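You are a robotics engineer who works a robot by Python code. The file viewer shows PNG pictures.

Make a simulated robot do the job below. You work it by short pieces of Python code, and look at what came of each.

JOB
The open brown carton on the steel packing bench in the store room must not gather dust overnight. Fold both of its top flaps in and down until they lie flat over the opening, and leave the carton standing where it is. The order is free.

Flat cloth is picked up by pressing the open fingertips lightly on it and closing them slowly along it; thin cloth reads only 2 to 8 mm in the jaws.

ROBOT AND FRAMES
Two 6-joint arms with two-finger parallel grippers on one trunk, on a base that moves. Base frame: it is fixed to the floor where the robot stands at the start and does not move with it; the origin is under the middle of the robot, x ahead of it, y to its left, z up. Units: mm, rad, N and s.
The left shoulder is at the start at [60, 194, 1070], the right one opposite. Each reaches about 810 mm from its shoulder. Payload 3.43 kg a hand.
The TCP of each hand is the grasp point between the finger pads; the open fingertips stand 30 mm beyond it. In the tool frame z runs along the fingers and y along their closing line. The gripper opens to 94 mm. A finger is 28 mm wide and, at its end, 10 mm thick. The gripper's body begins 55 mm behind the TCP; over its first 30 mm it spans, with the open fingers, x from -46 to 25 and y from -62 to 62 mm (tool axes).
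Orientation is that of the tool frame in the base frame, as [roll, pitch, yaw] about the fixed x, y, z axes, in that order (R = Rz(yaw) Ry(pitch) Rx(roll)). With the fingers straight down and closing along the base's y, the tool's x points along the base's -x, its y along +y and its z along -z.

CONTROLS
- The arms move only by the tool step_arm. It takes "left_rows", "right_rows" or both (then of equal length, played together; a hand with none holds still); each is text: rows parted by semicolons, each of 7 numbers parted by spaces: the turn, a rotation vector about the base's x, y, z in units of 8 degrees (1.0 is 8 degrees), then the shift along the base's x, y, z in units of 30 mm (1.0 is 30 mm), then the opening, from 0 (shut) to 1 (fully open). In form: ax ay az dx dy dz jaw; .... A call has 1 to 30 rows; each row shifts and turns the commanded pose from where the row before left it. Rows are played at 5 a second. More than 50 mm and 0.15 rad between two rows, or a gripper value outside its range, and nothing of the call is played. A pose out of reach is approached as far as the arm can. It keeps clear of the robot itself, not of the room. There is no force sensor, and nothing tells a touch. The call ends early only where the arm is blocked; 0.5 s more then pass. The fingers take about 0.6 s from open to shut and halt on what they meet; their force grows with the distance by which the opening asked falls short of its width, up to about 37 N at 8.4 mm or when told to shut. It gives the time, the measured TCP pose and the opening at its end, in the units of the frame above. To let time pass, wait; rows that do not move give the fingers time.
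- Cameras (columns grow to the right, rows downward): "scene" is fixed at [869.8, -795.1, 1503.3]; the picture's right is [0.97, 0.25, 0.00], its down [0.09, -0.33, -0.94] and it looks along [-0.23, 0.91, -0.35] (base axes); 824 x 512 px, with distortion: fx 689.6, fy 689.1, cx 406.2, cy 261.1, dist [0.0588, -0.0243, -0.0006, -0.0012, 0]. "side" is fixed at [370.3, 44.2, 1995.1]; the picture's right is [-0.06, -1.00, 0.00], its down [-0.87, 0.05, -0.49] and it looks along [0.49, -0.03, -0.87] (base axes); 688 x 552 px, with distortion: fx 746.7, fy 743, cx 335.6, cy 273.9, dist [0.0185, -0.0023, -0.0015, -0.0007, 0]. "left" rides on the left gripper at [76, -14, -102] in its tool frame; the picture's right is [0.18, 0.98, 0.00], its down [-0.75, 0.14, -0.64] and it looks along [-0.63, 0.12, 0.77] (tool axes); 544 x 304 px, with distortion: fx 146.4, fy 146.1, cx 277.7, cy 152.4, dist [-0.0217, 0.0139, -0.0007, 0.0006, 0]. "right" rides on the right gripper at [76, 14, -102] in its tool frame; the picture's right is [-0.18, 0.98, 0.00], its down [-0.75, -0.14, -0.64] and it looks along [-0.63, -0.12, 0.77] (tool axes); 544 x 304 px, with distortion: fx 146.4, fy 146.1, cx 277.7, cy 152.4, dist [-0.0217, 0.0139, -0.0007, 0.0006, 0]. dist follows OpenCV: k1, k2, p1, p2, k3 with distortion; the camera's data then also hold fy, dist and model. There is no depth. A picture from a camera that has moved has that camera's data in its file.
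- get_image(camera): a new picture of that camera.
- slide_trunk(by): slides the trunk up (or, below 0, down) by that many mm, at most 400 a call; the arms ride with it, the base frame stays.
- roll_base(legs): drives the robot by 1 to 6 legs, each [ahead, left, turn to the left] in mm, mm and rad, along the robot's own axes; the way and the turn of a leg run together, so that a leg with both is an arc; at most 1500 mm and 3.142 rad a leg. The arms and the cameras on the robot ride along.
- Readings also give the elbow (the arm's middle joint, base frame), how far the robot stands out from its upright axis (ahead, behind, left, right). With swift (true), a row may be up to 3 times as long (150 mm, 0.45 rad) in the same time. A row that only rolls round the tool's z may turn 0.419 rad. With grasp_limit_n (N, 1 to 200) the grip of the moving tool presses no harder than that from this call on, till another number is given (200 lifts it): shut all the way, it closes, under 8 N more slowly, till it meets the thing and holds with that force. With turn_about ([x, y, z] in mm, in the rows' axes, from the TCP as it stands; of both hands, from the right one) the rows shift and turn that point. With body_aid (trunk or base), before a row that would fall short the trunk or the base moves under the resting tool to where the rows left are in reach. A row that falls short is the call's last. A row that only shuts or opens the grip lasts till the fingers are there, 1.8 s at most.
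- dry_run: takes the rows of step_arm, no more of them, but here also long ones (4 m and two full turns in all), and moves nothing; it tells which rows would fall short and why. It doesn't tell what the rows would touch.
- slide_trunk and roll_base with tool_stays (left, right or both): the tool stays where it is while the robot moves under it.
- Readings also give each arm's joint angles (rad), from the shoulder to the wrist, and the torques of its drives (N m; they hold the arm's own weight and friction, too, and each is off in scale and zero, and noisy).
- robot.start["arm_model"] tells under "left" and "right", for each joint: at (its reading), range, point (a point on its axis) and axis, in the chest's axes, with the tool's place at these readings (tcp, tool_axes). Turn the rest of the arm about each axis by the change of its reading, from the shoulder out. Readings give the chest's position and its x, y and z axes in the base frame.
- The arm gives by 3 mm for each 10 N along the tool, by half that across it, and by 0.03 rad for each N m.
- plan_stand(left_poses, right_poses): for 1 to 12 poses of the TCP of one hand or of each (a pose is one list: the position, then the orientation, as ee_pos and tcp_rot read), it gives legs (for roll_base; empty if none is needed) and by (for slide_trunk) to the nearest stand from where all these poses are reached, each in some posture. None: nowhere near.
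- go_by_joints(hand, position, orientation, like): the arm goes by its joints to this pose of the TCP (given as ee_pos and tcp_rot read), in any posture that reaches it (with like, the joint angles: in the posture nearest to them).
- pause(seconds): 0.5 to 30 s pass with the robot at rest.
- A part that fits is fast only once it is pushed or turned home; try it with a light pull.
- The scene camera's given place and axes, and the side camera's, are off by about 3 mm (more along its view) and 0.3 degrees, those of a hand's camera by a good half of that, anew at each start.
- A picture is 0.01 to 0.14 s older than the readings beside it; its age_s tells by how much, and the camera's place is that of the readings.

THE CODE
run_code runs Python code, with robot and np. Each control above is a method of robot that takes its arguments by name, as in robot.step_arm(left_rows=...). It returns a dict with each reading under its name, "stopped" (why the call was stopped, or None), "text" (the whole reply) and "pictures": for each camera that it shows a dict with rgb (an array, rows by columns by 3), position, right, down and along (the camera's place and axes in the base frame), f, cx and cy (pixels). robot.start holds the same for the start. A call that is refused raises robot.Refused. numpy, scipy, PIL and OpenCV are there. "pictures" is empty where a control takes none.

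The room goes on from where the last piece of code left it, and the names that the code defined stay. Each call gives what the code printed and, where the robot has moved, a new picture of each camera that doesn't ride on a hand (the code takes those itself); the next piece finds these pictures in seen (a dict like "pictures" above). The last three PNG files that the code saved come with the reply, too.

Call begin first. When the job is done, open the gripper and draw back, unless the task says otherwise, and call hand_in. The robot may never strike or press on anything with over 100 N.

Request:
begin()

```text
The code runs in /workdir/runs/start0.
time: 0.0
left_ee_pos: [328.8, 130.3, 1314.9]
left_tcp_rot: [3.141, 0.001, 3.14]
left_finger_gap: 94.2
left_joint angles: [-0.67, 0.126, 0.0, 1.248, -0.297, 1.974, 0.579]
left_joint torques: [-2.28, -4.49, 0.09, -4.52, -0.04, 0.01, 0.06]
left_elbow: [116.7, 257.8, 1379.1]
right_ee_pos: [441.5, -198.1, 1281.7]
right_tcp_rot: [-3.141, 0.0, 3.141]
right_finger_gap: 93.7
right_joint angles: [-0.349, 0.347, 0.0, 0.972, -0.351, 1.925, 0.243]
right_joint torques: [-4.54, -9.29, 1.57, -5.33, 0.02, 0.05, -0.04]
right_elbow: [193.3, -247.8, 1355.1]
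trunk travel left (down, up): [-499.0, 91.0]
robot x, y, heading: [0.8, -2.1, -0.001]
stands out: [486.0, 305.0, 355.0, 355.0]
chest position: [0.5, 1.0, 1069.4]
chest axes: [[1.0, 0.0, 0.0002], [0.0, 1.0, 0.0], [-0.0002, 0.0, 1.0]]
at 0 s; pictures: scene, side
```

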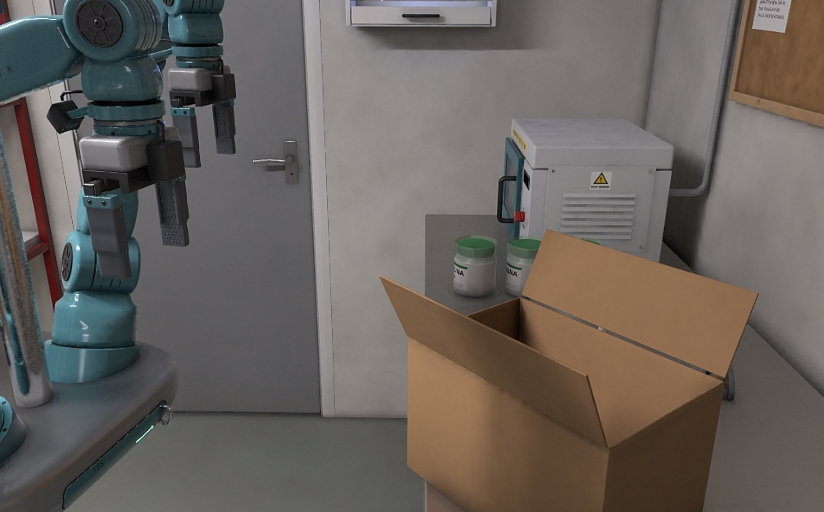

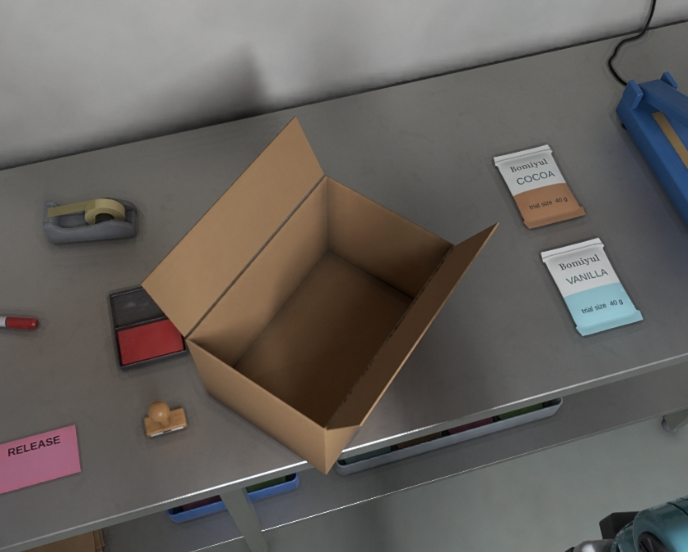

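```python
from PIL import Image
import cv2
print(robot.start.keys())
for k,v in robot.start['pictures'].items():
    print(k,{kk:(vv if kk!='rgb' else vv.shape) for kk,vv in v.items()})
print(robot.start['arm_model'])
P0=robot.start['pictures']
for k in P0:
    im=Image.fromarray(P0[k]['rgb']); im.resize((im.width*2,im.height*2),Image.LANCZOS).save(f'{k}0.png')
```

```text
dict_keys(['stopped', 'text', 'time', 'left_ee_pos', 'left_tcp_rot', 'left_finger_gap', 'left_joint angles', 'left_joint torques', 'left_elbow', 'right_ee_pos', 'right_tcp_rot', 'right_finger_gap', 'right_joint angles', 'right_joint torques', 'right_elbow', 'trunk travel left (down, up)', 'robot x, y, heading', 'stands out', 'chest position', 'chest axes', 'pictures', 'arm_model'])
scene {'position': array([ 869.8, -795.1, 1503.3]), 'right': array([0.9683, 0.2498, 0.    ]), 'down': array([ 0.0864, -0.3347, -0.9384]), 'along': array([-0.2344,  0.9086, -0.3456]), 'f': 689.6, 'cx': 406.2, 'cy': 261.1, 'fy': 689.1, 'dist': array([ 0.0588, -0.0243, -0.0006, -0.0012,  0.    ]), 'model': 'radial', 'age_s': 0.04, 'rgb': (512, 824, 3)}
right {'position': array([ 363.6, -183.4, 1382.9]), 'right': array([ 0.1851,  0.9827, -0.0013]), 'down': array([ 0.7527, -0.141 ,  0.6432]), 'along': array([ 0.6318, -0.12  , -0.7657]), 'f': 146.4, 'cx': 277.7, 'cy': 152.4, 'fy': 146.1, 'dist': array([-0.0217,  0.0139, -0.0007,  0.0006,  0.    ]), 'model': 'radial', 'age_s': 0.025, 'rgb': (304, 544, 3)}
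left {'position': array([ 253.1,  117.1, 1417.8]), 'right': array([-1.828e-01,  9.832e-01, -8.000e-04]), 'down': array([0.7534, 0.1407, 0.6423]), 'along': array([ 0.6317,  0.1168, -0.7664]), 'f': 146.4, 'cx': 277.7, 'cy': 152.4, 'fy': 146.1, 'dist': array([-0.0217,  0.0139, -0.0007,  0.0006,  0.    ]), 'model': 'radial', 'age_s': 0.044, 'rgb': (304, 544, 3)}
side {'position': array([ 370.3,   44.2, 1995.1]), 'right': array([-0.0554, -0.9985,  0.    ]), 'down': array([-0.868 ,  0.0481, -0.4942]), 'along': array([ 0.4935, -0.0274, -0.8693]), 'f': 746.7, 'cx': 335.6, 'cy': 273.9, 'fy': 743.0, 'dist': array([ 0.0185, -0.0023, -0.0015, -0.0007,  0.    ]), 'model': 'radial', 'age_s': 0.04, 'rgb': (552, 688, 3)}
{'left': {'at': [-0.67073, 0.12549, 0.0, 1.24808, -0.29636, 1.97449, 0.58032], 'range': [[-2.25147, 2.25147], [-1.46608, 2.05949], [0.0, 0.0], [0.03491, 2.56563], [-2.86234, 2.86234], [-2.00713, 2.00713], [-3.00197, 3.00197]], 'point': [[60.2, 140.8, -146.8], [60.2, 194.4, 0.0], [69.6, 220.0, 91.6], [118.7, 257.8, 308.7], [182.5, 228.1, 374.8], [329.5, 131.4, 450.0], [329.5, 131.4, 380.0]], 'axis': [[0.0002, 0.3429, 0.9394], [0.6215, 0.7359, -0.2688], [0.0, 0.0, 0.0], [0.6215, 0.7359, -0.2688], [-0.7683, 0.5053, -0.3929], [0.5496, 0.8355, -0.0002], [0.0, 0.0002, 1.0]], 'slides': [False, False, False, False, False, False, False], 'tcp': [329.5, 131.3, 245.0], 'tool_axes': [[-1.0, 0.0015, 0.0], [0.0015, 1.0, -0.0002], [0.0, -0.0002, -1.0]]}, 'right': {'at': [-0.34907, 0.34715, 0.0, 0.97215, -0.35046, 1.92562, 0.24312], 'range': [[-2.25147, 2.25147], [-1.46608, 2.05949], [0.0, 0.0], [0.03491, 2.56563], [-2.86234, 2.86234], [-2.00713, 2.00713], [-3.00197, 3.00197]], 'point': [[60.2, -140.8, -146.8], [60.2, -194.3, 0.0], [90.8, -214.7, 88.2], [193.0, -247.6, 286.8], [266.8,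 -241.7, 348.9], [441.0, -198.4, 415.3], [441.0, -198.4, 345.3]], 'axis': [[-0.0002, 0.3429, -0.9394], [-0.3419, 0.8828, 0.3223], [0.0, 0.0, 0.0], [-0.3419, 0.8828, 0.3223], [0.9102, 0.2258, 0.3471], [-0.2409, 0.9706, 0.0003], [-0.0003, 0.0002, -1.0]], 'slides': [False, False, False, False, False, False, False], 'tcp': [440.9, -198.4, 210.3], 'tool_axes': [[-1.0, -0.0001, 0.0003], [-0.0001, 1.0, 0.0002], [-0.0003, 0.0002, -1.0]]}}
at 0 s; pictures: right0.png, left0.png, side0.png
```

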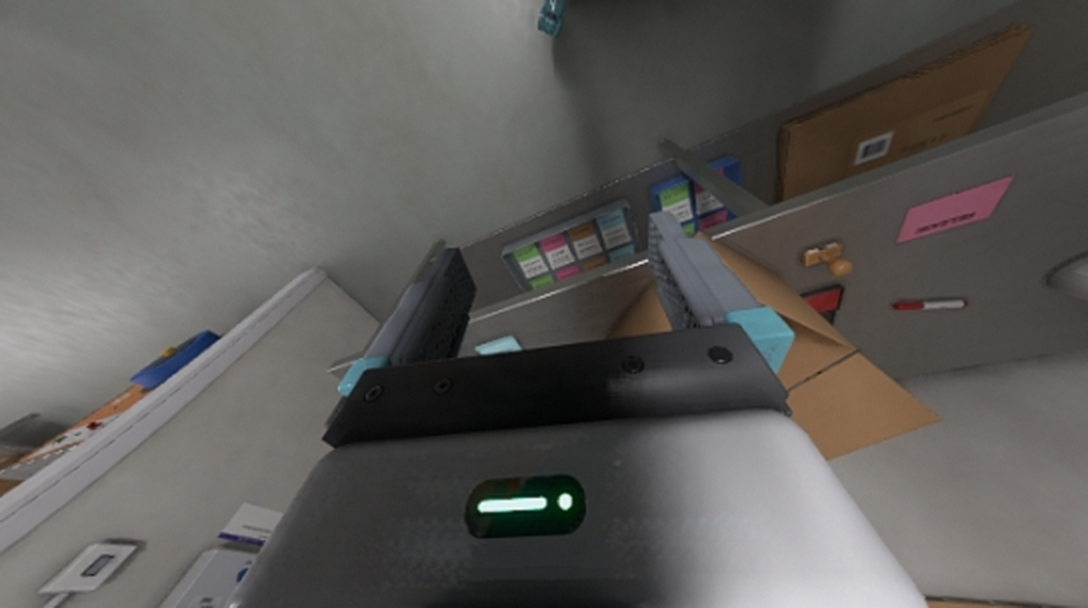

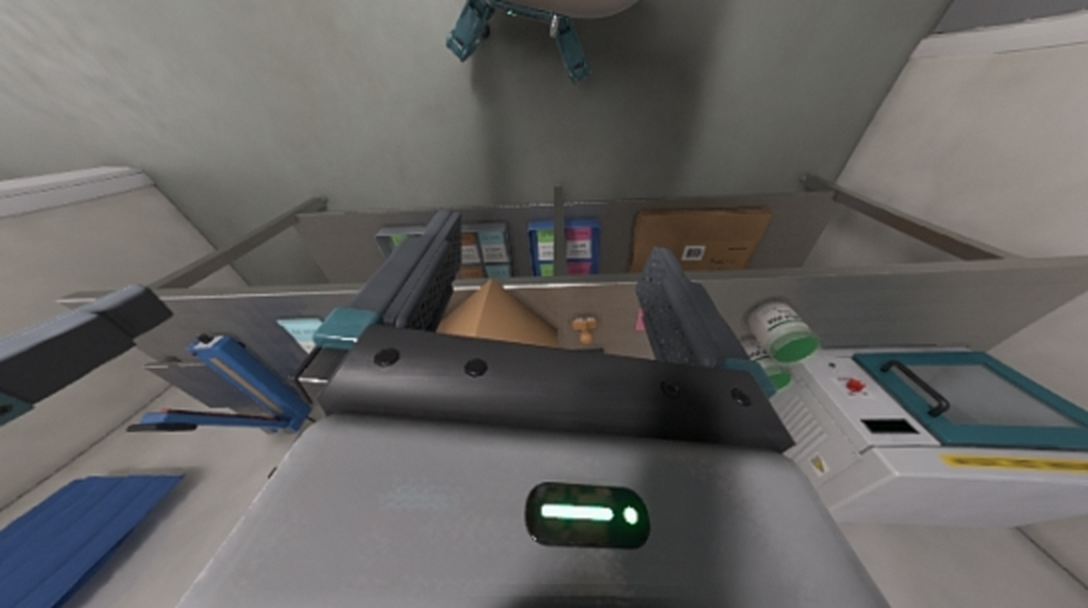

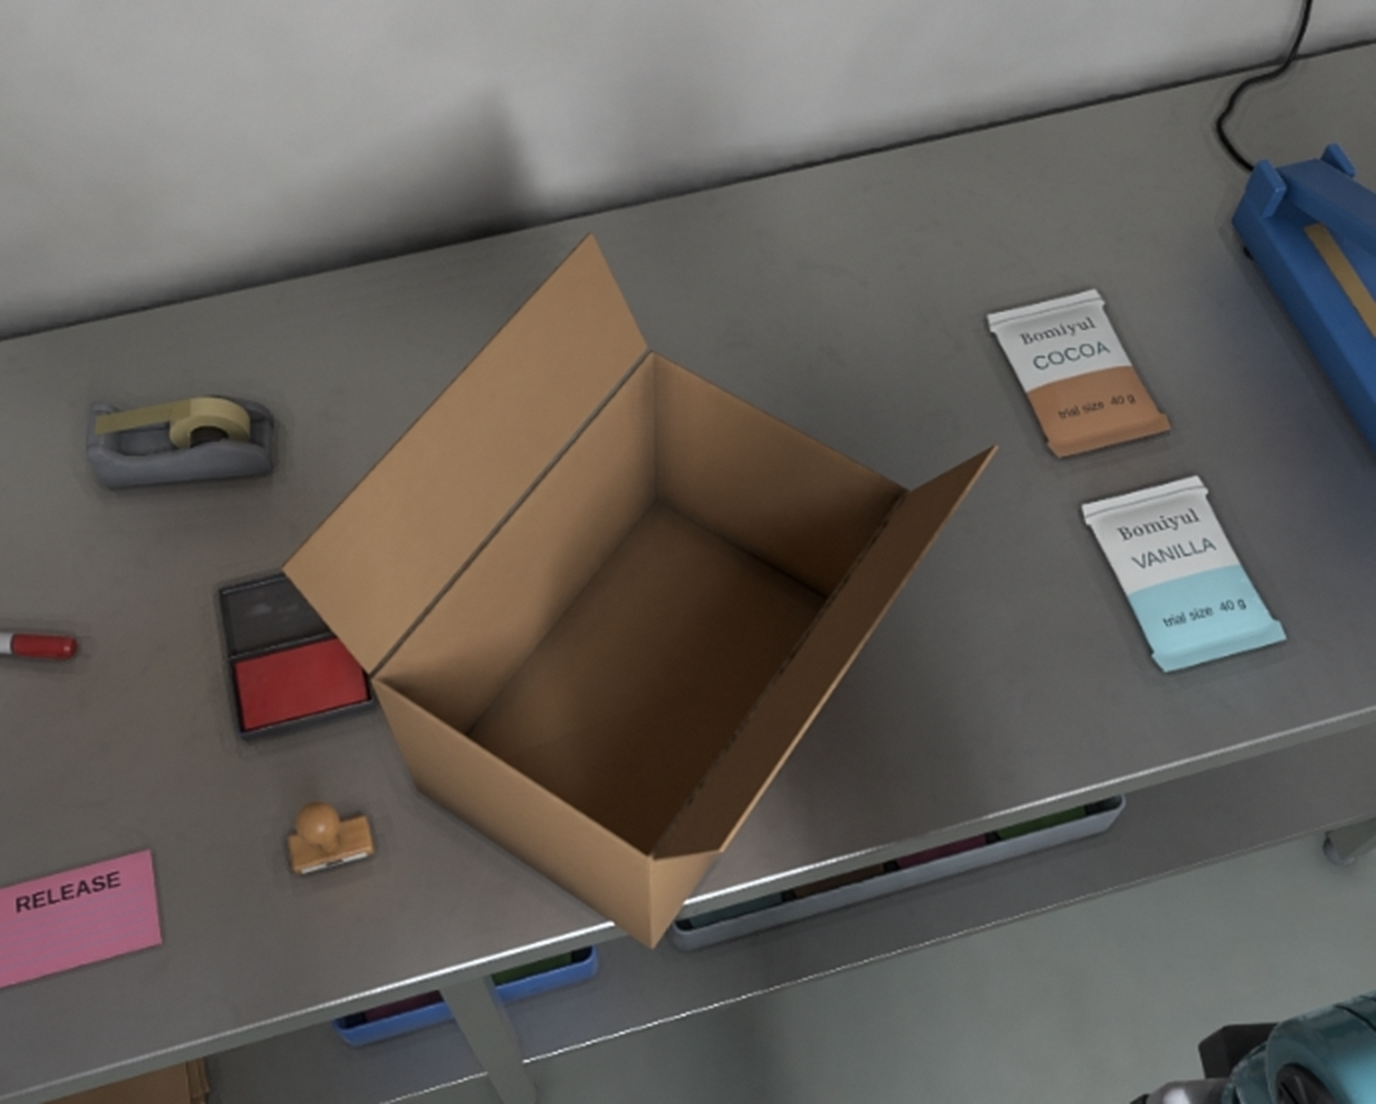

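View /workdir/runs/start0/scene0.png

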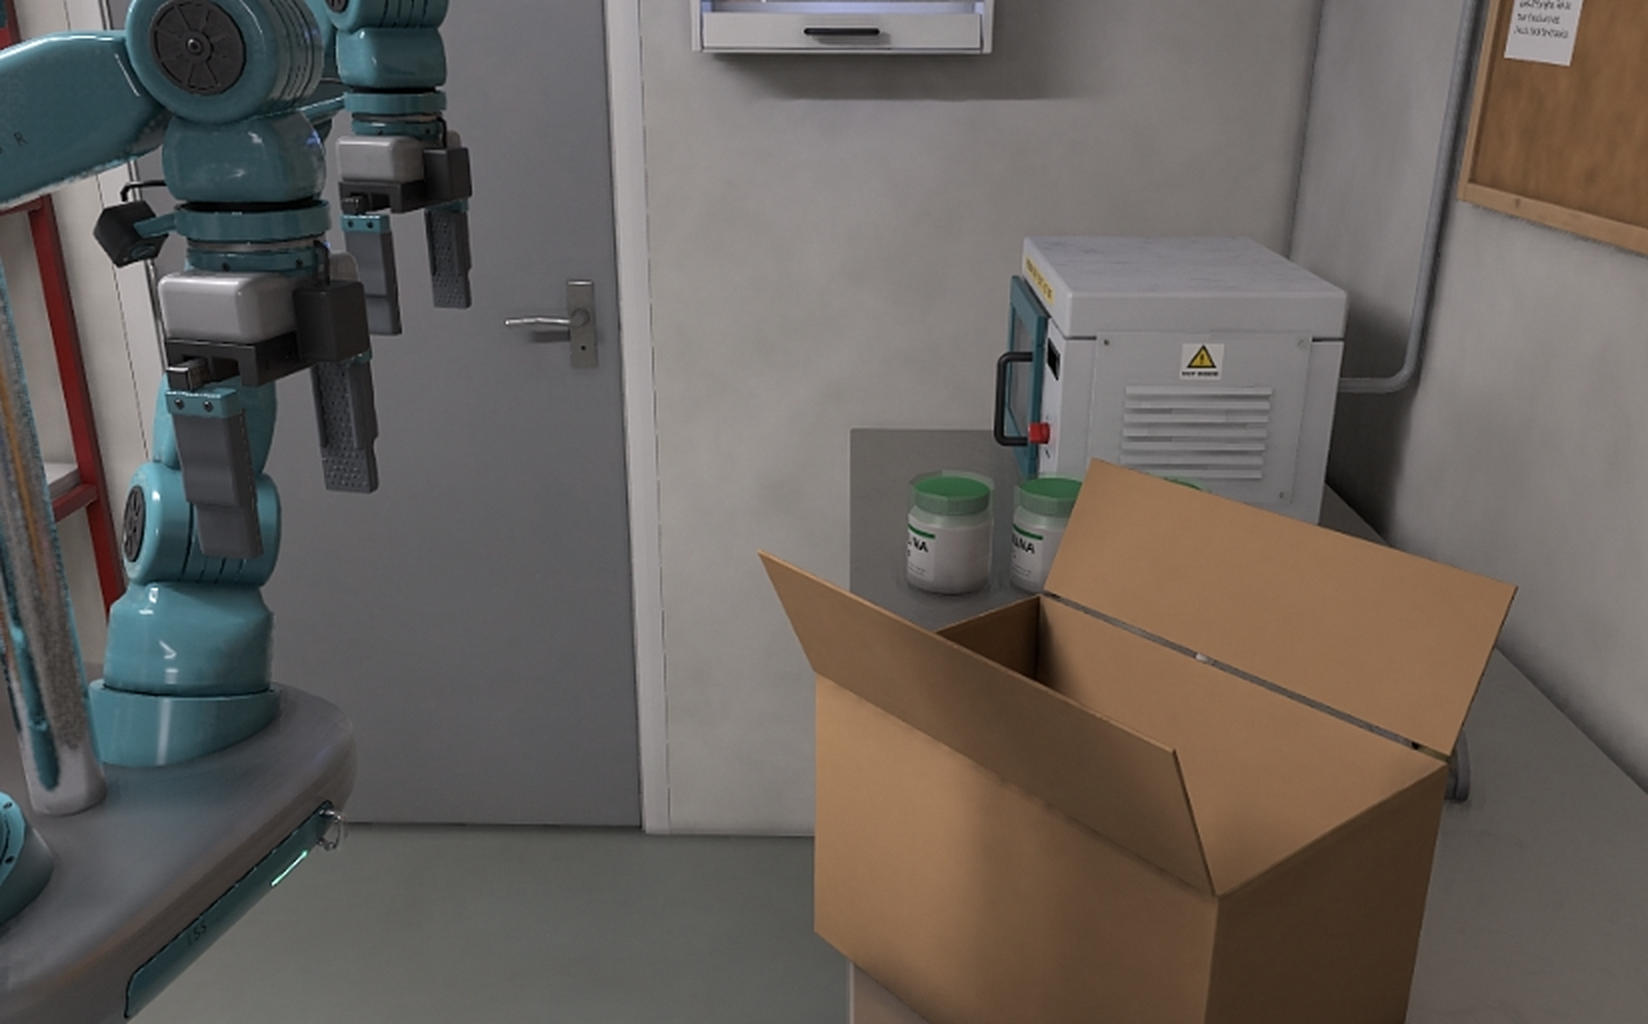

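```python
def ray(p,uv):
    K=np.array([[p['f'],0,p['cx']],[0,p.get('fy',p['f']),p['cy']],[0,0,1.]])
    n=cv2.undistortPoints(np.array([[uv]],float),K,np.array(p['dist']))[0,0]
    d=n[0]*p['right']+n[1]*p['down']+p['along']
    return np.array(p['position'],float),d/np.linalg.norm(d)
def tri(obs):
    A=np.zeros((3,3));b=np.zeros(3);rs=[]
    for p,uv in obs:
        o,d=ray(p,uv);M=np.eye(3)-np.outer(d,d);A+=M;b+=M@o;rs.append((o,M))
    X=np.linalg.solve(A,b)
    return X,[round(float(np.linalg.norm(M@(X-o))),1) for o,M in rs]
def proj(p,X):
    X=np.atleast_2d(np.array(X,float))-p['position']
    c=np.stack([X@p['right'],X@p['down'],X@p['along']],1)
    K=np.array([[p['f'],0,p['cx']],[0,p.get('fy',p['f']),p['cy']],[0,0,1.]])
    return cv2.projectPoints(c,np.zeros(3),np.zeros(3),K,np.array(p['dist']))[0][:,0]
def onz(p,uv,z):
    o,d=ray(p,uv);return o+d*(z-o[2])/d[2]
h=lambda u,v:((u+.5)/2-.5,(v+.5)/2-.5)
pts={'A_h1':((652,856),(816,672)),'A_h2':((908,491),(1217,897)),'A_t1':((722,851),(759,551)),'A_t2':((996,446),(1174,750)),
'B_h1':((374,678),(1042,595)),'B_h2':((652,351),(1449,762)),'B_t1':((283,570),(1094,459)),'B_t2':((591,234),(1517,587)),'bot':((654,948),(815,932))}
X={}
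for k,(a,b) in pts.items():
    X[k],e=tri([(P0['side'],h(*a)),(P0['scene'],h(*b))]);print(k,X[k].round(1),e)
for a,b in [('A_h1','A_h2'),('B_h1','B_h2'),('A_h1','B_h1'),('A_h2','B_h2'),('A_h1','A_t1'),('A_h2','A_t2'),('B_h1','B_t1'),('B_h2','B_t2'),('A_t1','A_t2'),('B_t1','B_t2')]:
    d=X[b]-X[a];print(a,b,d.round(1),np.linalg.norm(d).round(1),np.degrees(np.arctan2(d[1],d[0])).round(1))
zt=X['bot'][2]
for n,uv in dict(edgeL=(0,1092),edgeM=(613,925),edgeR=(1376,708),backL=(0,340),backR=(1376,42),stamp=(330,850),ink=(300,700),tape=(180,470),van=(1180,570),coc=(1080,370)).items():
    print(n,onz(P0['side'],h(*uv),zt).round())
```

```text
A_h1 [ 662.    38.3 1078.7] [5.0, 5.0]
A_h2 [ 924.  -158.3 1078.3] [4.4, 4.4]
A_t1 [ 6.3190e+02 -1.0000e-01  1.1794e+03] [3.2, 3.2]
A_t2 [ 893.8 -197.4 1180.4] [3.6, 3.6]
B_h1 [ 798.   219.8 1075.9] [4.0, 4.0]
B_h2 [1060.7   20.2 1077.8] [4.1, 4.1]
B_t1 [ 827.9  260.  1178.1] [3.5, 3.5]
B_t2 [1089.8   61.2 1179.3] [4.1, 4.1]
bot [660.5  39.4 863.7] [4.3, 4.3]
A_h1 A_h2 [ 262.  -196.6   -0.5] 327.6 -36.9
B_h1 B_h2 [ 262.7 -199.6    1.9] 329.9 -37.2
A_h1 B_h1 [136.  181.5  -2.9] 226.8 53.1
A_h2 B_h2 [136.7 178.5  -0.5] 224.8 52.5
A_h1 A_t1 [-30.1 -38.3 100.7] 111.9 -128.1
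A_h2 A_t2 [-30.1 -39.1 102.1] 113.4 -127.6
B_h1 B_t1 [ 29.9  40.2 102.2] 113.8 53.3
B_h2 B_t2 [ 29.1  41.1 101.4] 113.2 54.7
A_t1 A_t2 [ 261.9 -197.3    1. ] 327.9 -37.0
B_t1 B_t2 [ 261.9 -198.7    1.2] 328.7 -37.2
edgeL [588. 515. 864.]
edgeM [684.  71. 864.]
edgeR [ 829. -559.  864.]
backL [1273.  627.  864.]
backR [1596. -780.  864.]
stamp [755. 290. 864.]
ink [885. 322. 864.]
tape [1118.  444.  864.]
van [ 966. -428.  864.]
coc [1183. -383.  864.]
at 0 s; pictures: none, as the robot has not moved
```

```python
from scipy.spatial.transform import Rotation as Rot
for n,uv in dict(a=(455,55),b=(578,78),c=(530,10),d=(600,15)).items():
    print(n,[onz(P0['left'],h(*uv),z).round() for z in (0,100,300,900)])
print([onz(P0['right'],h(548,32),z).round() for z in (0,100,300,900)])
print(tri([(P0['right'],h(548,32)),(P0['left'],h(455,55))]))
for n,uv in dict(shelfL=(327,205),shelfR=(830,195),legM=(558,188),legR=(806,178),legL=(320,200)).items():
    print(n,[onz(P0['left'],h(*uv),z).round() for z in (0,200)])
c=np.mean([X[k] for k in ('A_h1','A_h2','B_h1','B_h2')],0);print(c)
a=np.radians(-37.1);U=np.array([np.cos(a),np.sin(a),0]);V=np.array([-np.sin(a),np.cos(a),0]);Z=np.array([0,0,1.])
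def Rtool(zdir,xhint):
    z=np.array(zdir,float);z/=np.linalg.norm(z);x=np.array(xhint,float);x-=z*(x@z);x/=np.linalg.norm(x)
    return np.stack([x,np.cross(z,x),z],1)
def pose(tip,R): return list(np.array(tip)-30*R[:,2])+list(Rot.from_matrix(R).as_euler('xyz'))
for t in (0,20,30,40):
    t_=np.radians(t)
    RB=Rtool(-Z*np.cos(t_)+U*np.sin(t_),-U)
    RA=Rtool(-Z*np.cos(t_)+V*np.sin(t_),-V)
    L=[pose(c+V*vv+Z*zz-U*20,RB) for vv,zz in ((200,150),(200,75),(113,95),(30,0))]
    Rr=[pose(c-V*vv+Z*zz,RA) for vv,zz in ((200,150),(200,75),(113,95),(30,0))]
    r=robot.plan_stand(left_poses=L,right_poses=Rr);print(t,r['text'] if r else r)
```

```text
a [array([ 302., -255.,    0.]), array([ 298., -229.,  100.]), array([ 292., -176.,  300.]), array([271., -19., 900.])]
b [array([284., 208.,   0.]), array([282., 201., 100.]), array([278., 188., 300.]), array([265., 150., 900.])]
c [array([136.,   3.,   0.]), array([144.,  11., 100.]), array([161.,  27., 300.]), array([210.,  75., 900.])]
d [array([104., 243.,   0.]), array([114., 234., 100.]), array([135., 216., 300.]), array([199., 163., 900.])]
[array([ 281., -198.,    0.]), array([ 287., -197.,  100.]), array([ 299., -195.,  300.]), array([ 335., -189.,  900.])]
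(array([ 294.32068678, -195.71267875,  225.64685717]), [0.2, 0.2])
shelfL [array([ 993., -899.,    0.]), array([ 888., -755.,  200.])]
shelfR [array([ 497., 1504.,    0.]), array([ 463., 1309.,  200.])]
legM [array([706., 210.,   0.]), array([642., 197., 200.])]
legR [array([ 449., 1334.,    0.]), array([ 421., 1163.,  200.])]
legL [array([ 972., -925.,   -0.]), array([ 871., -778.,  200.])]
[ 861.15790724   29.98768666 1077.68136781]
0 legs: None
by: None
20 legs: None
by: None
30 legs: None
by: None
40 legs: [[375.0, -75.0, 0.0]]
by: 0.0
at 0 s; pictures: scene, side
```

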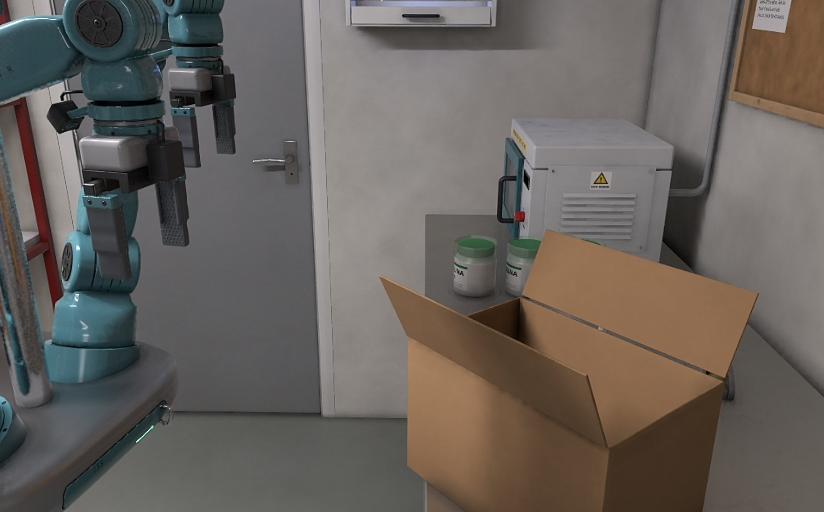

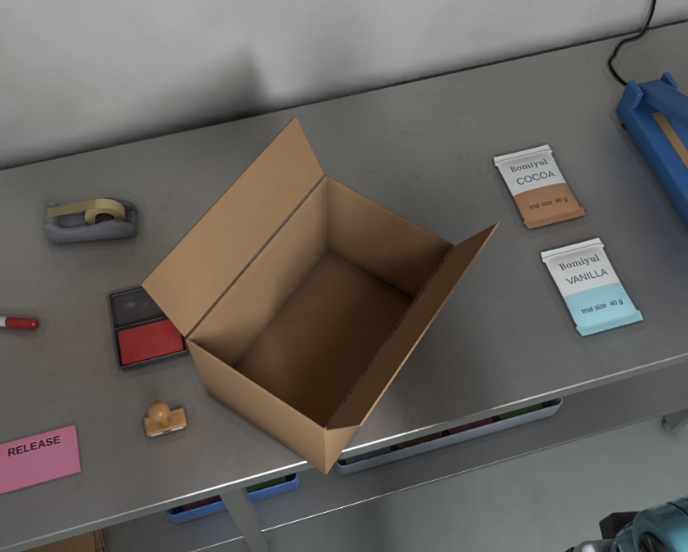

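```python
from scipy.optimize import least_squares
AM=robot.start['arm_model']
def rod(a,t):
    a=np.array(a,float);a=a/np.linalg.norm(a);K=np.array([[0,-a[2],a[1]],[a[2],0,-a[0]],[-a[1],a[0],0]])
    return np.eye(3)+np.sin(t)*K+(1-np.cos(t))*K@K
IDX=[0,1,3,4,5,6]
def fk(hand,q6,full=False):
    m=AM[hand];R=np.eye(3);t=np.zeros(3);pts=[]
    for j,q in zip(IDX,q6):
        p=np.array(m['point'][j]);pts.append(R@p+t)
        Rj=rod(m['axis'][j],q-m['at'][j]);t=R@(p-Rj@p)+t;R=R@Rj
    P=R@np.array(m['tcp'])+t;Rt=R@np.array(m['tool_axes']).T
    return (P,Rt,pts) if full else (P,Rt)
def lims(hand):
    r=np.array(AM[hand]['range'])[IDX];return r[:,0],r[:,1]
def ik(hand,P,R,q0,stand):
    x,y,hd,cz=stand;Rb=rod(Z,hd);Pl=Rb.T@(np.array(P)-[x,y,cz]);Rl=Rb.T@R
    lo,hi=lims(hand)
    def f(q):
        p,r=fk(hand,q);return np.r_[(p-Pl)/200,Rot.from_matrix(r@Rl.T).as_rotvec()]
    s=least_squares(f,np.clip(q0,lo+1e-3,hi-1e-3),bounds=(lo,hi),max_nfev=40)
    return s.x,np.linalg.norm(s.fun)*200
q0={k:np.array(AM[k]['at'])[IDX] for k in AM}
np.set_printoptions(suppress=True,precision=2,linewidth=160)
for stand in [(260,60,0.1,1155),(250,120,0,1155),(290,60,0.22,1155)]:
  print('stand',stand)
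  for t in (20,30,40):
    t_=np.radians(t)
    RB=Rtool(-Z*np.cos(t_)+U*np.sin(t_),-U)
    RA=Rtool(-Z*np.cos(t_)+V*np.sin(t_),-V)
    RA2=Rtool(-Z*np.cos(t_)+U*np.sin(t_),-U)
    for nm,hand,R,sg,uu in (('B','left',RB,1,-40),('A','right',RA,-1,40),('A2','right',RA2,-1,40)):
        q=q0[hand];out=[]
        for vv,zz in ((200,150),(200,75),(113,95),(30,0)):
            q,e=ik(hand,c+sg*V*vv+Z*zz+U*uu-30*R[:,2],R,q,stand);out.append((round(e),q.round(2)))
        print(t,nm,[o[0] for o in out],out[1][1],out[3][1])
```

```text
stand (260, 60, 0.1, 1155)
20 B [36, 15, 0, 0] [-0.22  1.16  0.23 -0.16  1.47 -0.59] [-0.44  0.82  1.3  -0.27  0.85 -0.19]
20 A [0, 0, 0, 0] [ 0.12  0.2   1.69 -0.07  1.01 -0.96] [-0.09  0.66  1.37 -0.14  0.89 -0.7 ]
20 A2 [0, 0, 0, 0] [-0.16  0.23  1.8  -0.72  1.05  1.21] [-0.3   0.77  1.32 -0.73  1.09  1.37]
30 B [12, 0, 0, 0] [-0.17  0.96  0.64 -0.05  1.16 -0.63] [-0.41  0.73  1.52 -0.24  0.55 -0.22]
30 A [0, 0, 0, 0] [ 0.22  0.15  1.79  0.16  0.88 -1.18] [-0.03  0.59  1.53  0.06  0.68 -0.89]
30 A2 [0, 0, 0, 0] [-0.23  0.19  1.94 -0.97  0.98  1.46] [-0.36  0.74  1.46 -0.97  1.03  1.6 ]
40 B [0, 0, 0, 0] [-0.13  0.8   1.    0.12  0.83 -0.77] [-0.37  0.67  1.71 -0.12  0.25 -0.36]
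40 A [0, 0, 0, 0] [ 0.32  0.12  1.88  0.44  0.81 -1.48] [ 0.04  0.54  1.67  0.41  0.52 -1.26]
40 A2 [0, 0, 0, 0] [-0.28  0.18  2.08 -1.23  0.97  1.74] [-0.4   0.75  1.58 -1.22  1.03  1.85]
stand (250, 120, 0, 1155)
20 B [31, 10, 0, 0] [-0.21  1.15  0.23 -0.19  1.48 -0.5 ] [-0.45  0.86  1.24 -0.31  0.87 -0.07]
20 A [0, 0, 0, 0] [ 0.14  0.33  1.49 -0.04  1.11 -1.09] [-0.08  0.75  1.19 -0.1   0.99 -0.83]
20 A2 [0, 0, 0, 0] [-0.11  0.3   1.67 -0.69  1.03  1.03] [-0.29  0.81  1.23 -0.7   1.08  1.22]
30 B [6, 0, 0, 0] [-0.18  0.9   0.77 -0.09  1.07 -0.52] [-0.42  0.75  1.49 -0.34  0.56 -0.04]
30 A [0, 0, 0, 0] [ 0.23  0.28  1.58  0.17  1.   -1.29] [-0.02  0.68  1.36  0.1   0.8  -1.02]
30 A2 [0, 0, 0, 0] [-0.16  0.25  1.84 -0.94  0.91  1.28] [-0.33  0.77  1.4  -0.95  0.98  1.47]
40 B [0, 0, 0, 0] [-0.13  0.76  1.1   0.05  0.74 -0.64] [-0.39  0.69  1.68 -0.42  0.25  0.02]
40 A [0, 0, 0, 0] [ 0.33  0.26  1.66  0.42  0.95 -1.53] [ 0.05  0.63  1.49  0.4   0.66 -1.32]
40 A2 [0, 0, 0, 0] [-0.21  0.22  2.   -1.24  0.86  1.59] [-0.37  0.76  1.54 -1.23  0.96  1.75]
stand (290, 60, 0.22, 1155)
20 B [32, 11, 0, 0] [-0.33  1.2   0.23 -0.15  1.49 -0.58] [-0.56  0.85  1.33 -0.25  0.83 -0.19]
20 A [0, 0, 0, 0] [ 0.28  0.    1.88 -0.05  0.97 -1.01] [ 0.02  0.46  1.65 -0.16  0.77 -0.67]
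20 A2 [0, 0, 0, 0] [-0.06  0.03  2.   -0.74  1.03  1.26] [-0.22  0.57  1.61 -0.79  1.01  1.5 ]
30 B [8, 0, 0, 0] [-0.29  0.96  0.72 -0.04  1.12 -0.63] [-0.53  0.75  1.55 -0.22  0.53 -0.23]
30 A [0, 0, 0, 0] [ 0.4  -0.04  1.97  0.2   0.87 -1.27] [ 0.09  0.4   1.79  0.08  0.57 -0.92]
30 A2 [0, 0, 0, 0] [-0.14 -0.    2.13 -0.99  0.98  1.51] [-0.28  0.56  1.73 -1.04  0.99  1.75]
40 B [0, 0, 0, 0] [-0.24  0.82  1.05  0.13  0.8  -0.77] [-0.49  0.69  1.73 -0.09  0.24 -0.38]
40 A [0, 0, 0, 0] [ 0.52 -0.06  2.04  0.5   0.83 -1.6 ] [ 0.17  0.36  1.9   0.52  0.44 -1.39]
40 A2 [0, 0, 0, 0] [-0.21 -0.01  2.26 -1.25  0.99  1.79] [-0.33  0.58  1.83 -1.28  1.03  2.  ]
at 0 s; pictures: none, as the robot has not moved
```

```python
r=robot.slide_trunk(by=85);print(r['text'])
r=robot.roll_base(legs=[[0,0,0.1],[281,47,0]]);print(r['text'])
```

```text
time: 1.6
left_ee_pos: [329.3, 131.5, 1400.0]
left_tcp_rot: [3.141, 0.001, 3.14]
left_finger_gap: 94.2
left_joint angles: [-0.67, 0.126, 0.0, 1.248, -0.297, 1.974, 0.579]
left_joint torques: [-2.69, -3.85, 0.08, -4.61, -0.05, 0.09, 0.02]
left_elbow: [120.5, 256.1, 1463.2]
right_ee_pos: [441.4, -198.7, 1366.0]
right_tcp_rot: [-3.141, 0.0, 3.141]
right_finger_gap: 93.7
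right_joint angles: [-0.349, 0.346, 0.0, 0.974, -0.351, 1.925, 0.244]
right_joint torques: [-4.83, -9.0, 1.56, -5.73, 0.03, 0.16, -0.06]
right_elbow: [193.2, -248.6, 1439.3]
trunk travel left (down, up): [-584.0, 6.0]
robot x, y, heading: [0.8, -2.1, -0.001]
stands out: [487.0, 305.0, 355.0, 355.0]
chest position: [-0.8, 0.0, 1154.4]
chest axes: [[1.0, 0.0, -0.0002], [0.0, 1.0, 0.0], [0.0002, 0.0, 1.0]]
time: 7.4
left_ee_pos: [584.9, 241.8, 1400.6]
left_tcp_rot: [3.141, 0.002, -3.038]
left_finger_gap: 94.2
left_joint angles: [-0.672, 0.126, 0.0, 1.248, -0.297, 1.974, 0.581]
left_joint torques: [-2.09, -3.94, 0.16, -4.07, -0.05, -0.09, 0.03]
left_elbow: [360.3, 342.6, 1464.5]
right_ee_pos: [731.0, -73.6, 1366.9]
right_tcp_rot: [3.141, 0.0, -3.036]
right_finger_gap: 93.7
right_joint angles: [-0.349, 0.347, 0.0, 0.97, -0.351, 1.927, 0.243]
right_joint torques: [-4.31, -8.74, 1.29, -5.38, 0.05, 0.04, -0.03]
right_elbow: [489.9, -152.0, 1442.0]
trunk travel left (down, up): [-584.0, 6.0]
robot x, y, heading: [272.6, 79.3, 0.107]
stands out: [487.0, 310.0, 356.0, 355.0]
chest position: [271.1, 76.3, 1154.7]
chest axes: [[0.9944, 0.1056, -0.0003], [-0.1056, 0.9944, -0.0009], [0.0002, 0.001, 1.0]]
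at 7 s; pictures: scene, side
```

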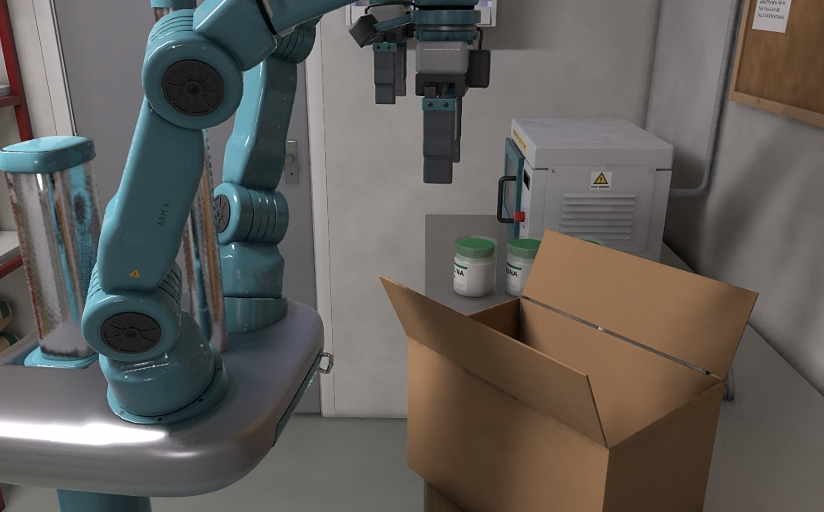

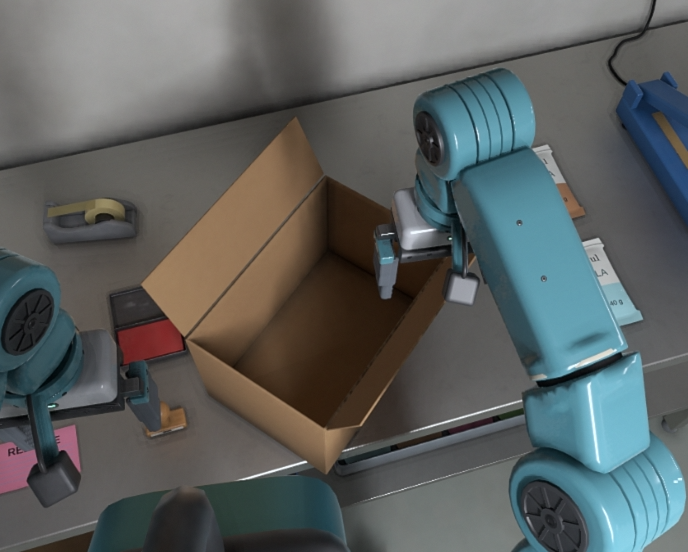

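```python
S={'r':r}
def cur(hand):
    r=S['r'];R=Rot.from_euler('xyz',r[hand+'_tcp_rot']).as_matrix();return np.array(r[hand+'_ee_pos'],float),R
def tipnow(hand):
    p,R=cur(hand);return p+30*R[:,2]
def mkrows(hand,wps,jaw=0,step=25,astep=0.1,start=None):
    p,R=cur(hand) if start is None else start;rows=[]
    for tip,R2 in wps:
        p2=np.array(tip)-30*R2[:,2];rv=Rot.from_matrix(R2@R.T).as_rotvec()
        n=max(1,int(np.ceil(max(np.linalg.norm(p2-p)/step,np.linalg.norm(rv)/astep))))
        for i in range(n): rows.append(list(rv/n/np.radians(8))+list((p2-p)/n/30)+[jaw])
        p,R=p2,R2
    return rows
fmt=lambda rows:'; '.join(' '.join(f'{x:.4f}' for x in r) for r in rows)
def pad(a,b):
    n=max(len(a),len(b));return [x+[[0]*6+[x[-1][6]]]*(n-len(x)) for x in (a,b)]
def play(left=None,right=None,dry=False):
    if left and right: left,right=pad(left,right)
    kw={}
    if left: kw['left_rows']=fmt(left)
    if right: kw['right_rows']=fmt(right)
    if dry:
        r=robot.dry_run(**kw);print(r['text']);return r
    r=robot.step_arm(**kw);S['r']=r
    print('t',r['time'],'stopped',r['stopped'])
    for k in ('left','right'):
        if k+'_rows' in kw:
            d=tipnow(k)-c;print(k,'tip',tipnow(k).round(1),'uvz',np.round([d@U,d@V,d[2]],1),'gap',r[k+'_finger_gap'],'q',r[k+'_joint angles'],'tq',r[k+'_joint torques'])
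    return r
W=lambda u,v,z:c+U*u+V*v+Z*z
t_=np.radians(30)
RA=Rtool(-Z*np.cos(t_)+V*np.sin(t_),-V)
RB=Rtool(-Z*np.cos(t_)+U*np.sin(t_),-U)
Lr=mkrows('left',[(W(-70,200,150),RB)])
Rr=mkrows('right',[(W(0,-210,150),RA)])
print(len(Lr),len(Rr))
play(Lr,Rr,dry=True)
```

```text
15 10
every row is in reach
at 7 s; pictures: scene, side
```

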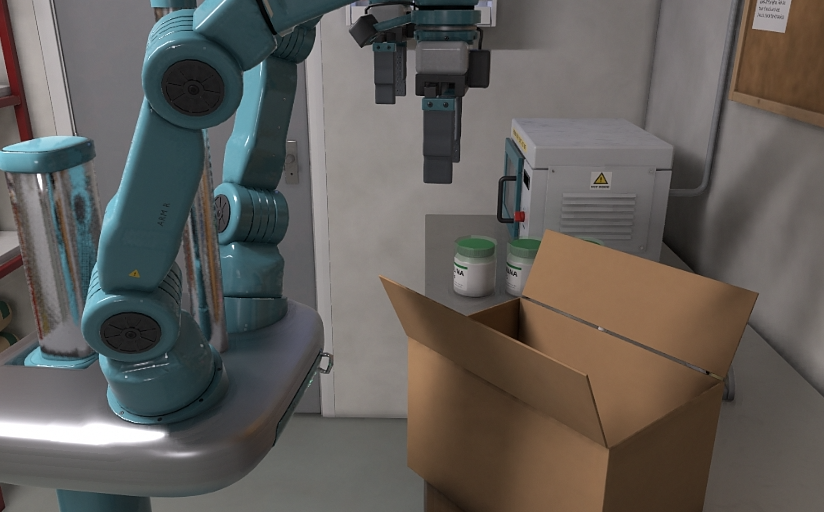

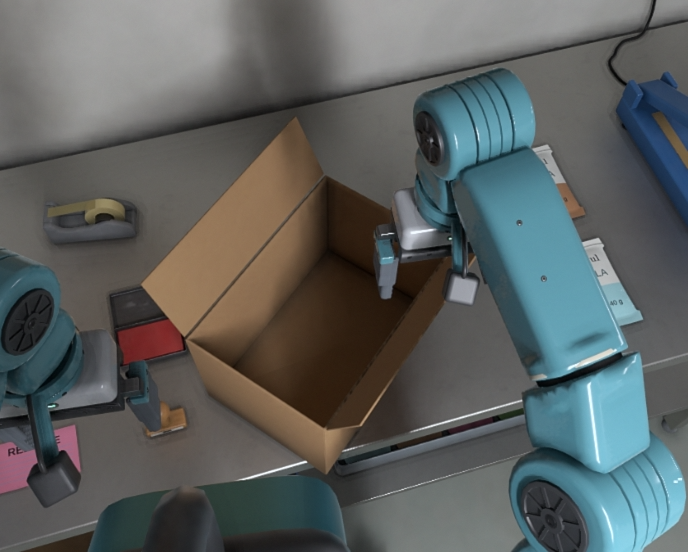

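```python
play(Lr,Rr)
from PIL import ImageDraw
def tipcorners(hand):
    p,R=cur(hand);g=S['r'][hand+'_finger_gap']/2+10
    return np.array([p+R@[x,y,30] for x,y in ((14,g),(14,-g),(-14,-g),(-14,g))])
def crop(p,ctr,half,s=6,marks=None):
    u,v=np.round(ctr).astype(int);im=Image.fromarray(p['rgb']).crop((u-half,v-half,u+half,v+half)).resize((2*half*s,2*half*s),Image.BICUBIC)
    d=ImageDraw.Draw(im)
    if marks is not None:
        for m in marks:
            x=(m[0]-(u-half)+.5)*s;y=(m[1]-(v-half)+.5)*s;d.ellipse((x-2,y-2,x+2,y+2),fill='red')
    return im
def tipview(name='tips.png'):
    ps={k:robot.get_image(camera=k)['pictures'][k] for k in ('scene','side')}
    out=Image.new('RGB',(960,960))
    for i,k in enumerate(ps):
        for j,hd in enumerate(('left','right')):
            m=proj(ps[k],tipcorners(hd));out.paste(crop(ps[k],m.mean(0),40,6,m),(480*j,480*i))
    out.save(name);return ps
P1=tipview()
```

```text
t 10.9 stopped None
left tip [ 923.6  229.7 1226.9] uvz [-70.7 197.  149.2] gap 0.2 q [-0.232, 0.829, 0.0, 0.651, -0.063, 1.295, -0.581] tq [-5.7, -15.06, 0.13, -5.18, 0.21, -0.57, 0.08]
right tip [ 733.3 -140.  1227.6] uvz [   0.5 -212.7  150. ] gap 0.0 q [0.168, -0.061, 0.0, 1.785, 0.115, 1.075, -1.084] tq [-2.91, -7.05, 1.69, -6.94, 0.56, -0.13, -0.07]
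at 11 s; pictures: scene, side, tips.png
```

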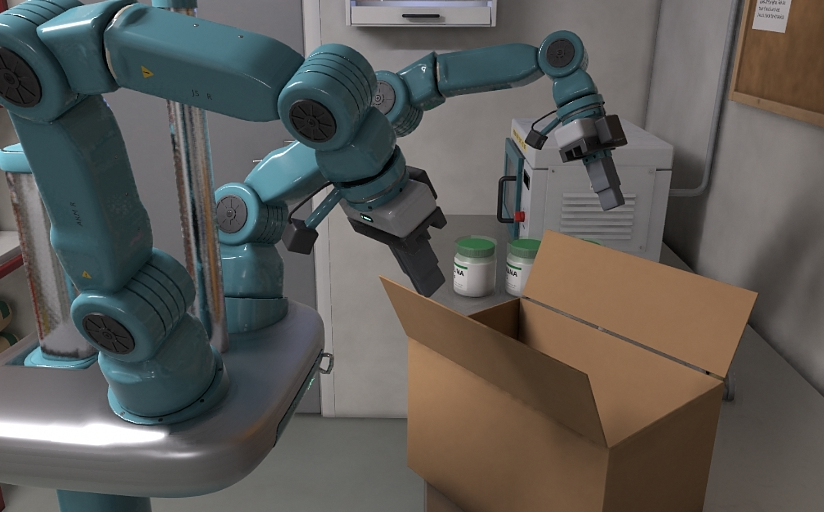

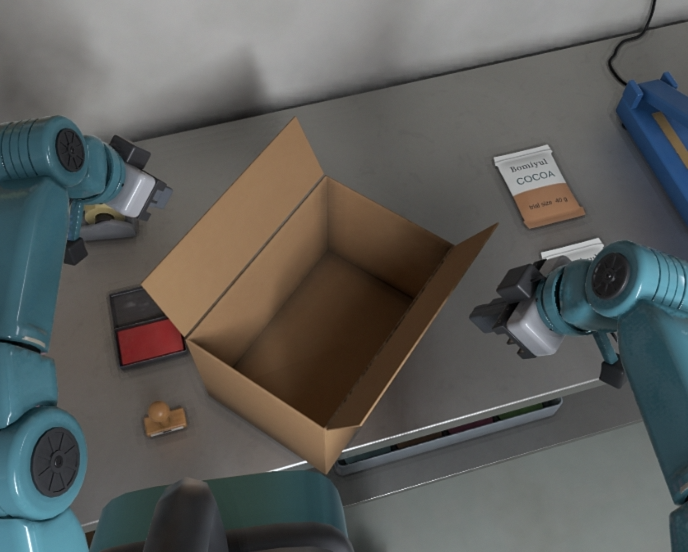

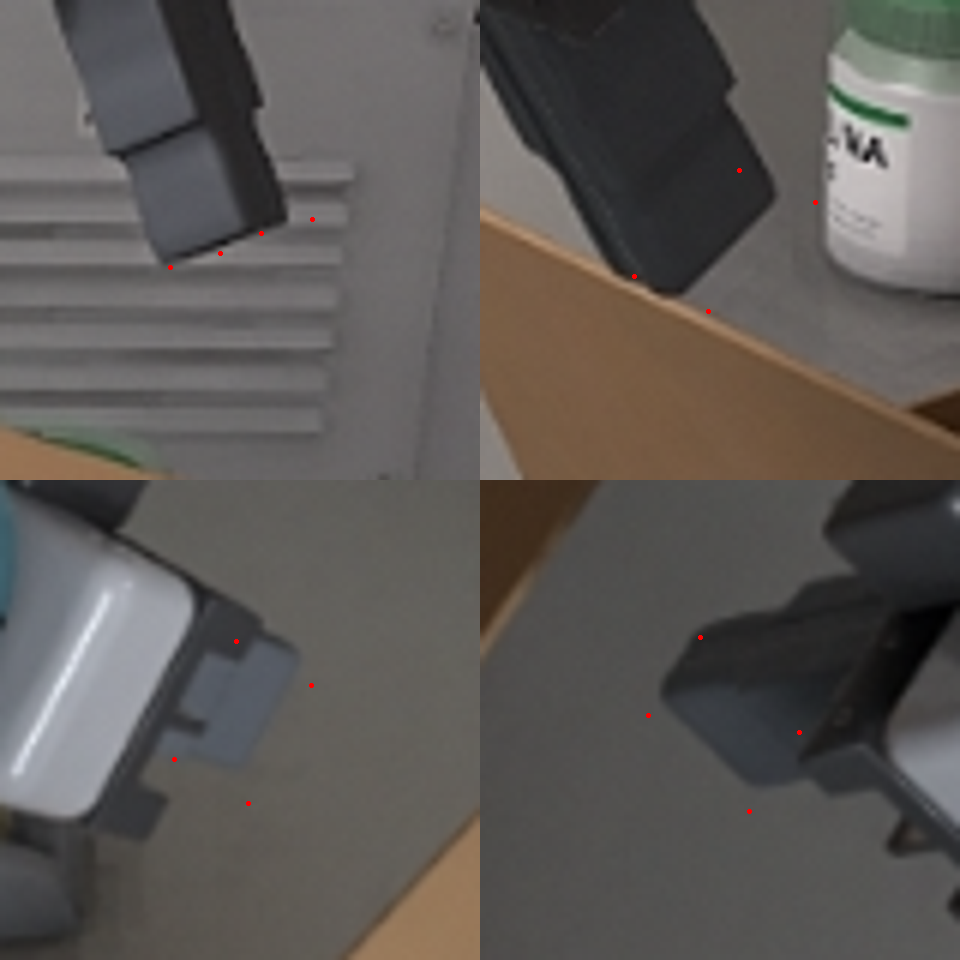

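```python
OFF={'scene':np.array([3.9,0.5]),'side':np.array([0,4.7])}
for k,(a,b) in pts.items():
    X[k],e=tri([(P0['side'],np.array(h(*a))+OFF['side']),(P0['scene'],np.array(h(*b))+OFF['scene'])]);print(k,X[k].round(1),e)
c=np.mean([X[k] for k in ('A_h1','A_h2','B_h1','B_h2')],0);print(c)
HW=113.
def tip_for(sg,th,R,u,rad=92,off=1.5):
    # fingertip centre so that its nearest corner lies on the flap's outer face at radius rad
    th=np.radians(th);d=-sg*V*np.cos(th)+Z*np.sin(th);n=sg*V*np.sin(th)+Z*np.cos(th)
    cs=np.array([R@[x,y,0] for x in (-13,13) for y in (-9,9)])
    return W(u,sg*HW,0)+d*rad+n*(off-(cs@n).min())
for th in (130,116,100,90,60,30,0):
    d=tip_for(-1,th,RA,0)-c;print(th,np.round([d@U,d@V,d[2]],1))
wps=[(tip_for(-1,th,RA,0),RA) for th in (130,122,118,114,110,106,102,98)]
play(right=mkrows('right',wps,step=15))
def overlay(p,k,ths=None):
    im=Image.fromarray(p['rgb']).resize((p['rgb'].shape[1]*2,p['rgb'].shape[0]*2),Image.BICUBIC);d=ImageDraw.Draw(im)
    for n in ('A_h1','A_h2','B_h1','B_h2','bot'):
        x,y=pts[n][0 if k=='side' else 1];d.ellipse((x-3,y-3,x+3,y+3),outline='red')
    return im
overlay(robot.get_image(camera='scene')['pictures']['scene'],'scene').crop((600,300,1648,1024)).save('ov.png')
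```

```text
A_h1 [ 662.    40.5 1075.1] [0.1, 0.1]
A_h2 [ 923.8 -157.3 1074.6] [0.5, 0.5]
A_t1 [ 631.9    1.9 1176.5] [1.5, 1.5]
A_t2 [ 893.7 -196.7 1177.3] [0.8, 0.8]
B_h1 [ 799.   222.2 1071.5] [1.6, 1.6]
B_h2 [1061.3   21.1 1073.8] [1.2, 1.2]
B_t1 [ 829.4  262.3 1174. ] [1.8, 1.8]
B_t2 [1090.7   62.  1175.5] [0.7, 0.7]
bot [660.1  42.1 858.8] [1.4, 1.4]
[ 861.51   31.61 1073.79]
130 [   0.  -183.1   61.3]
116 [  -0.  -166.3   76.3]
100 [  -0.  -142.5   88.2]
90 [  -0.  -125.8   92. ]
60 [ -0.  -73.9  83.7]
30 [ -0.  -34.1  47.3]
0 [  0. -21.   8.]
t 14.2 stopped None
right tip [ 777.7  -77.9 1163.5] uvz [  -0.8 -137.8   89.8] gap 0.0 q [0.054, 0.133, 0.0, 1.843, 0.086, 0.829, -0.984] tq [-3.65, -9.29, 1.44, -6.02, 0.52, -0.35, -0.1]
at 14 s; pictures: scene, side, ov.png
```

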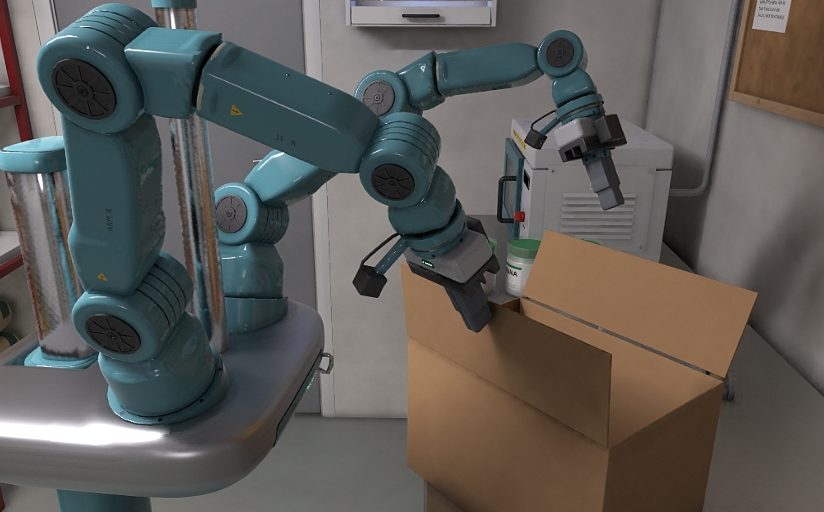

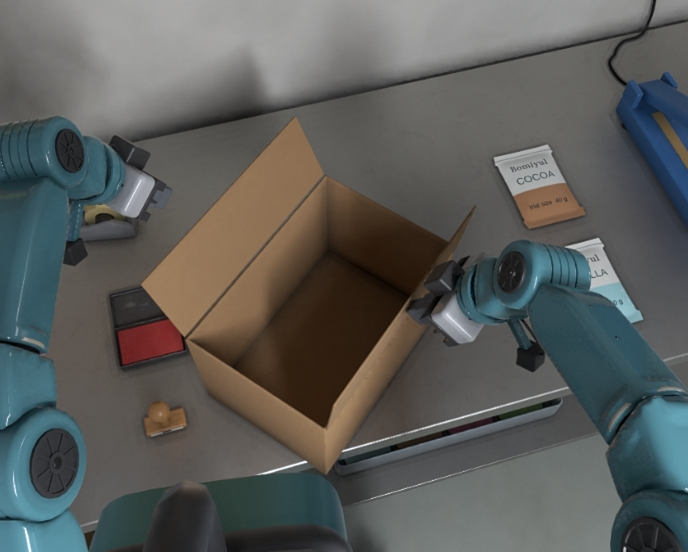

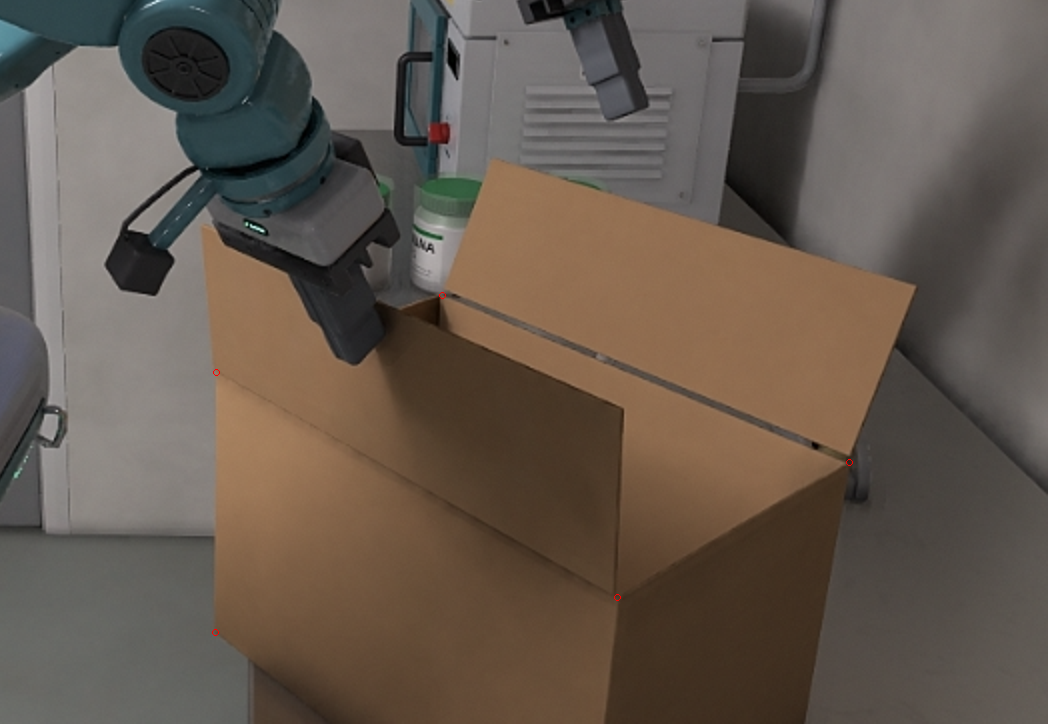

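```python
wps=[(tip_for(-1,th,RA,0),RA) for th in np.arange(94,49,-4)]
play(right=mkrows('right',wps,step=15))
def ov():
    overlay(robot.get_image(camera='scene')['pictures']['scene'],'scene').crop((600,300,1648,1024)).save('ov.png')
ov()
```

```text
t 17.2 stopped None
right tip [ 826.5  -15.4 1148.2] uvz [  0.4 -58.7  74.5] gap 0.0 q [-0.068, 0.323, 0.0, 1.707, 0.042, 0.756, -0.834] tq [-4.88, -11.34, 1.68, -5.91, 0.45, -0.38, -0.07]
at 17 s; pictures: scene, side, ov.png
```

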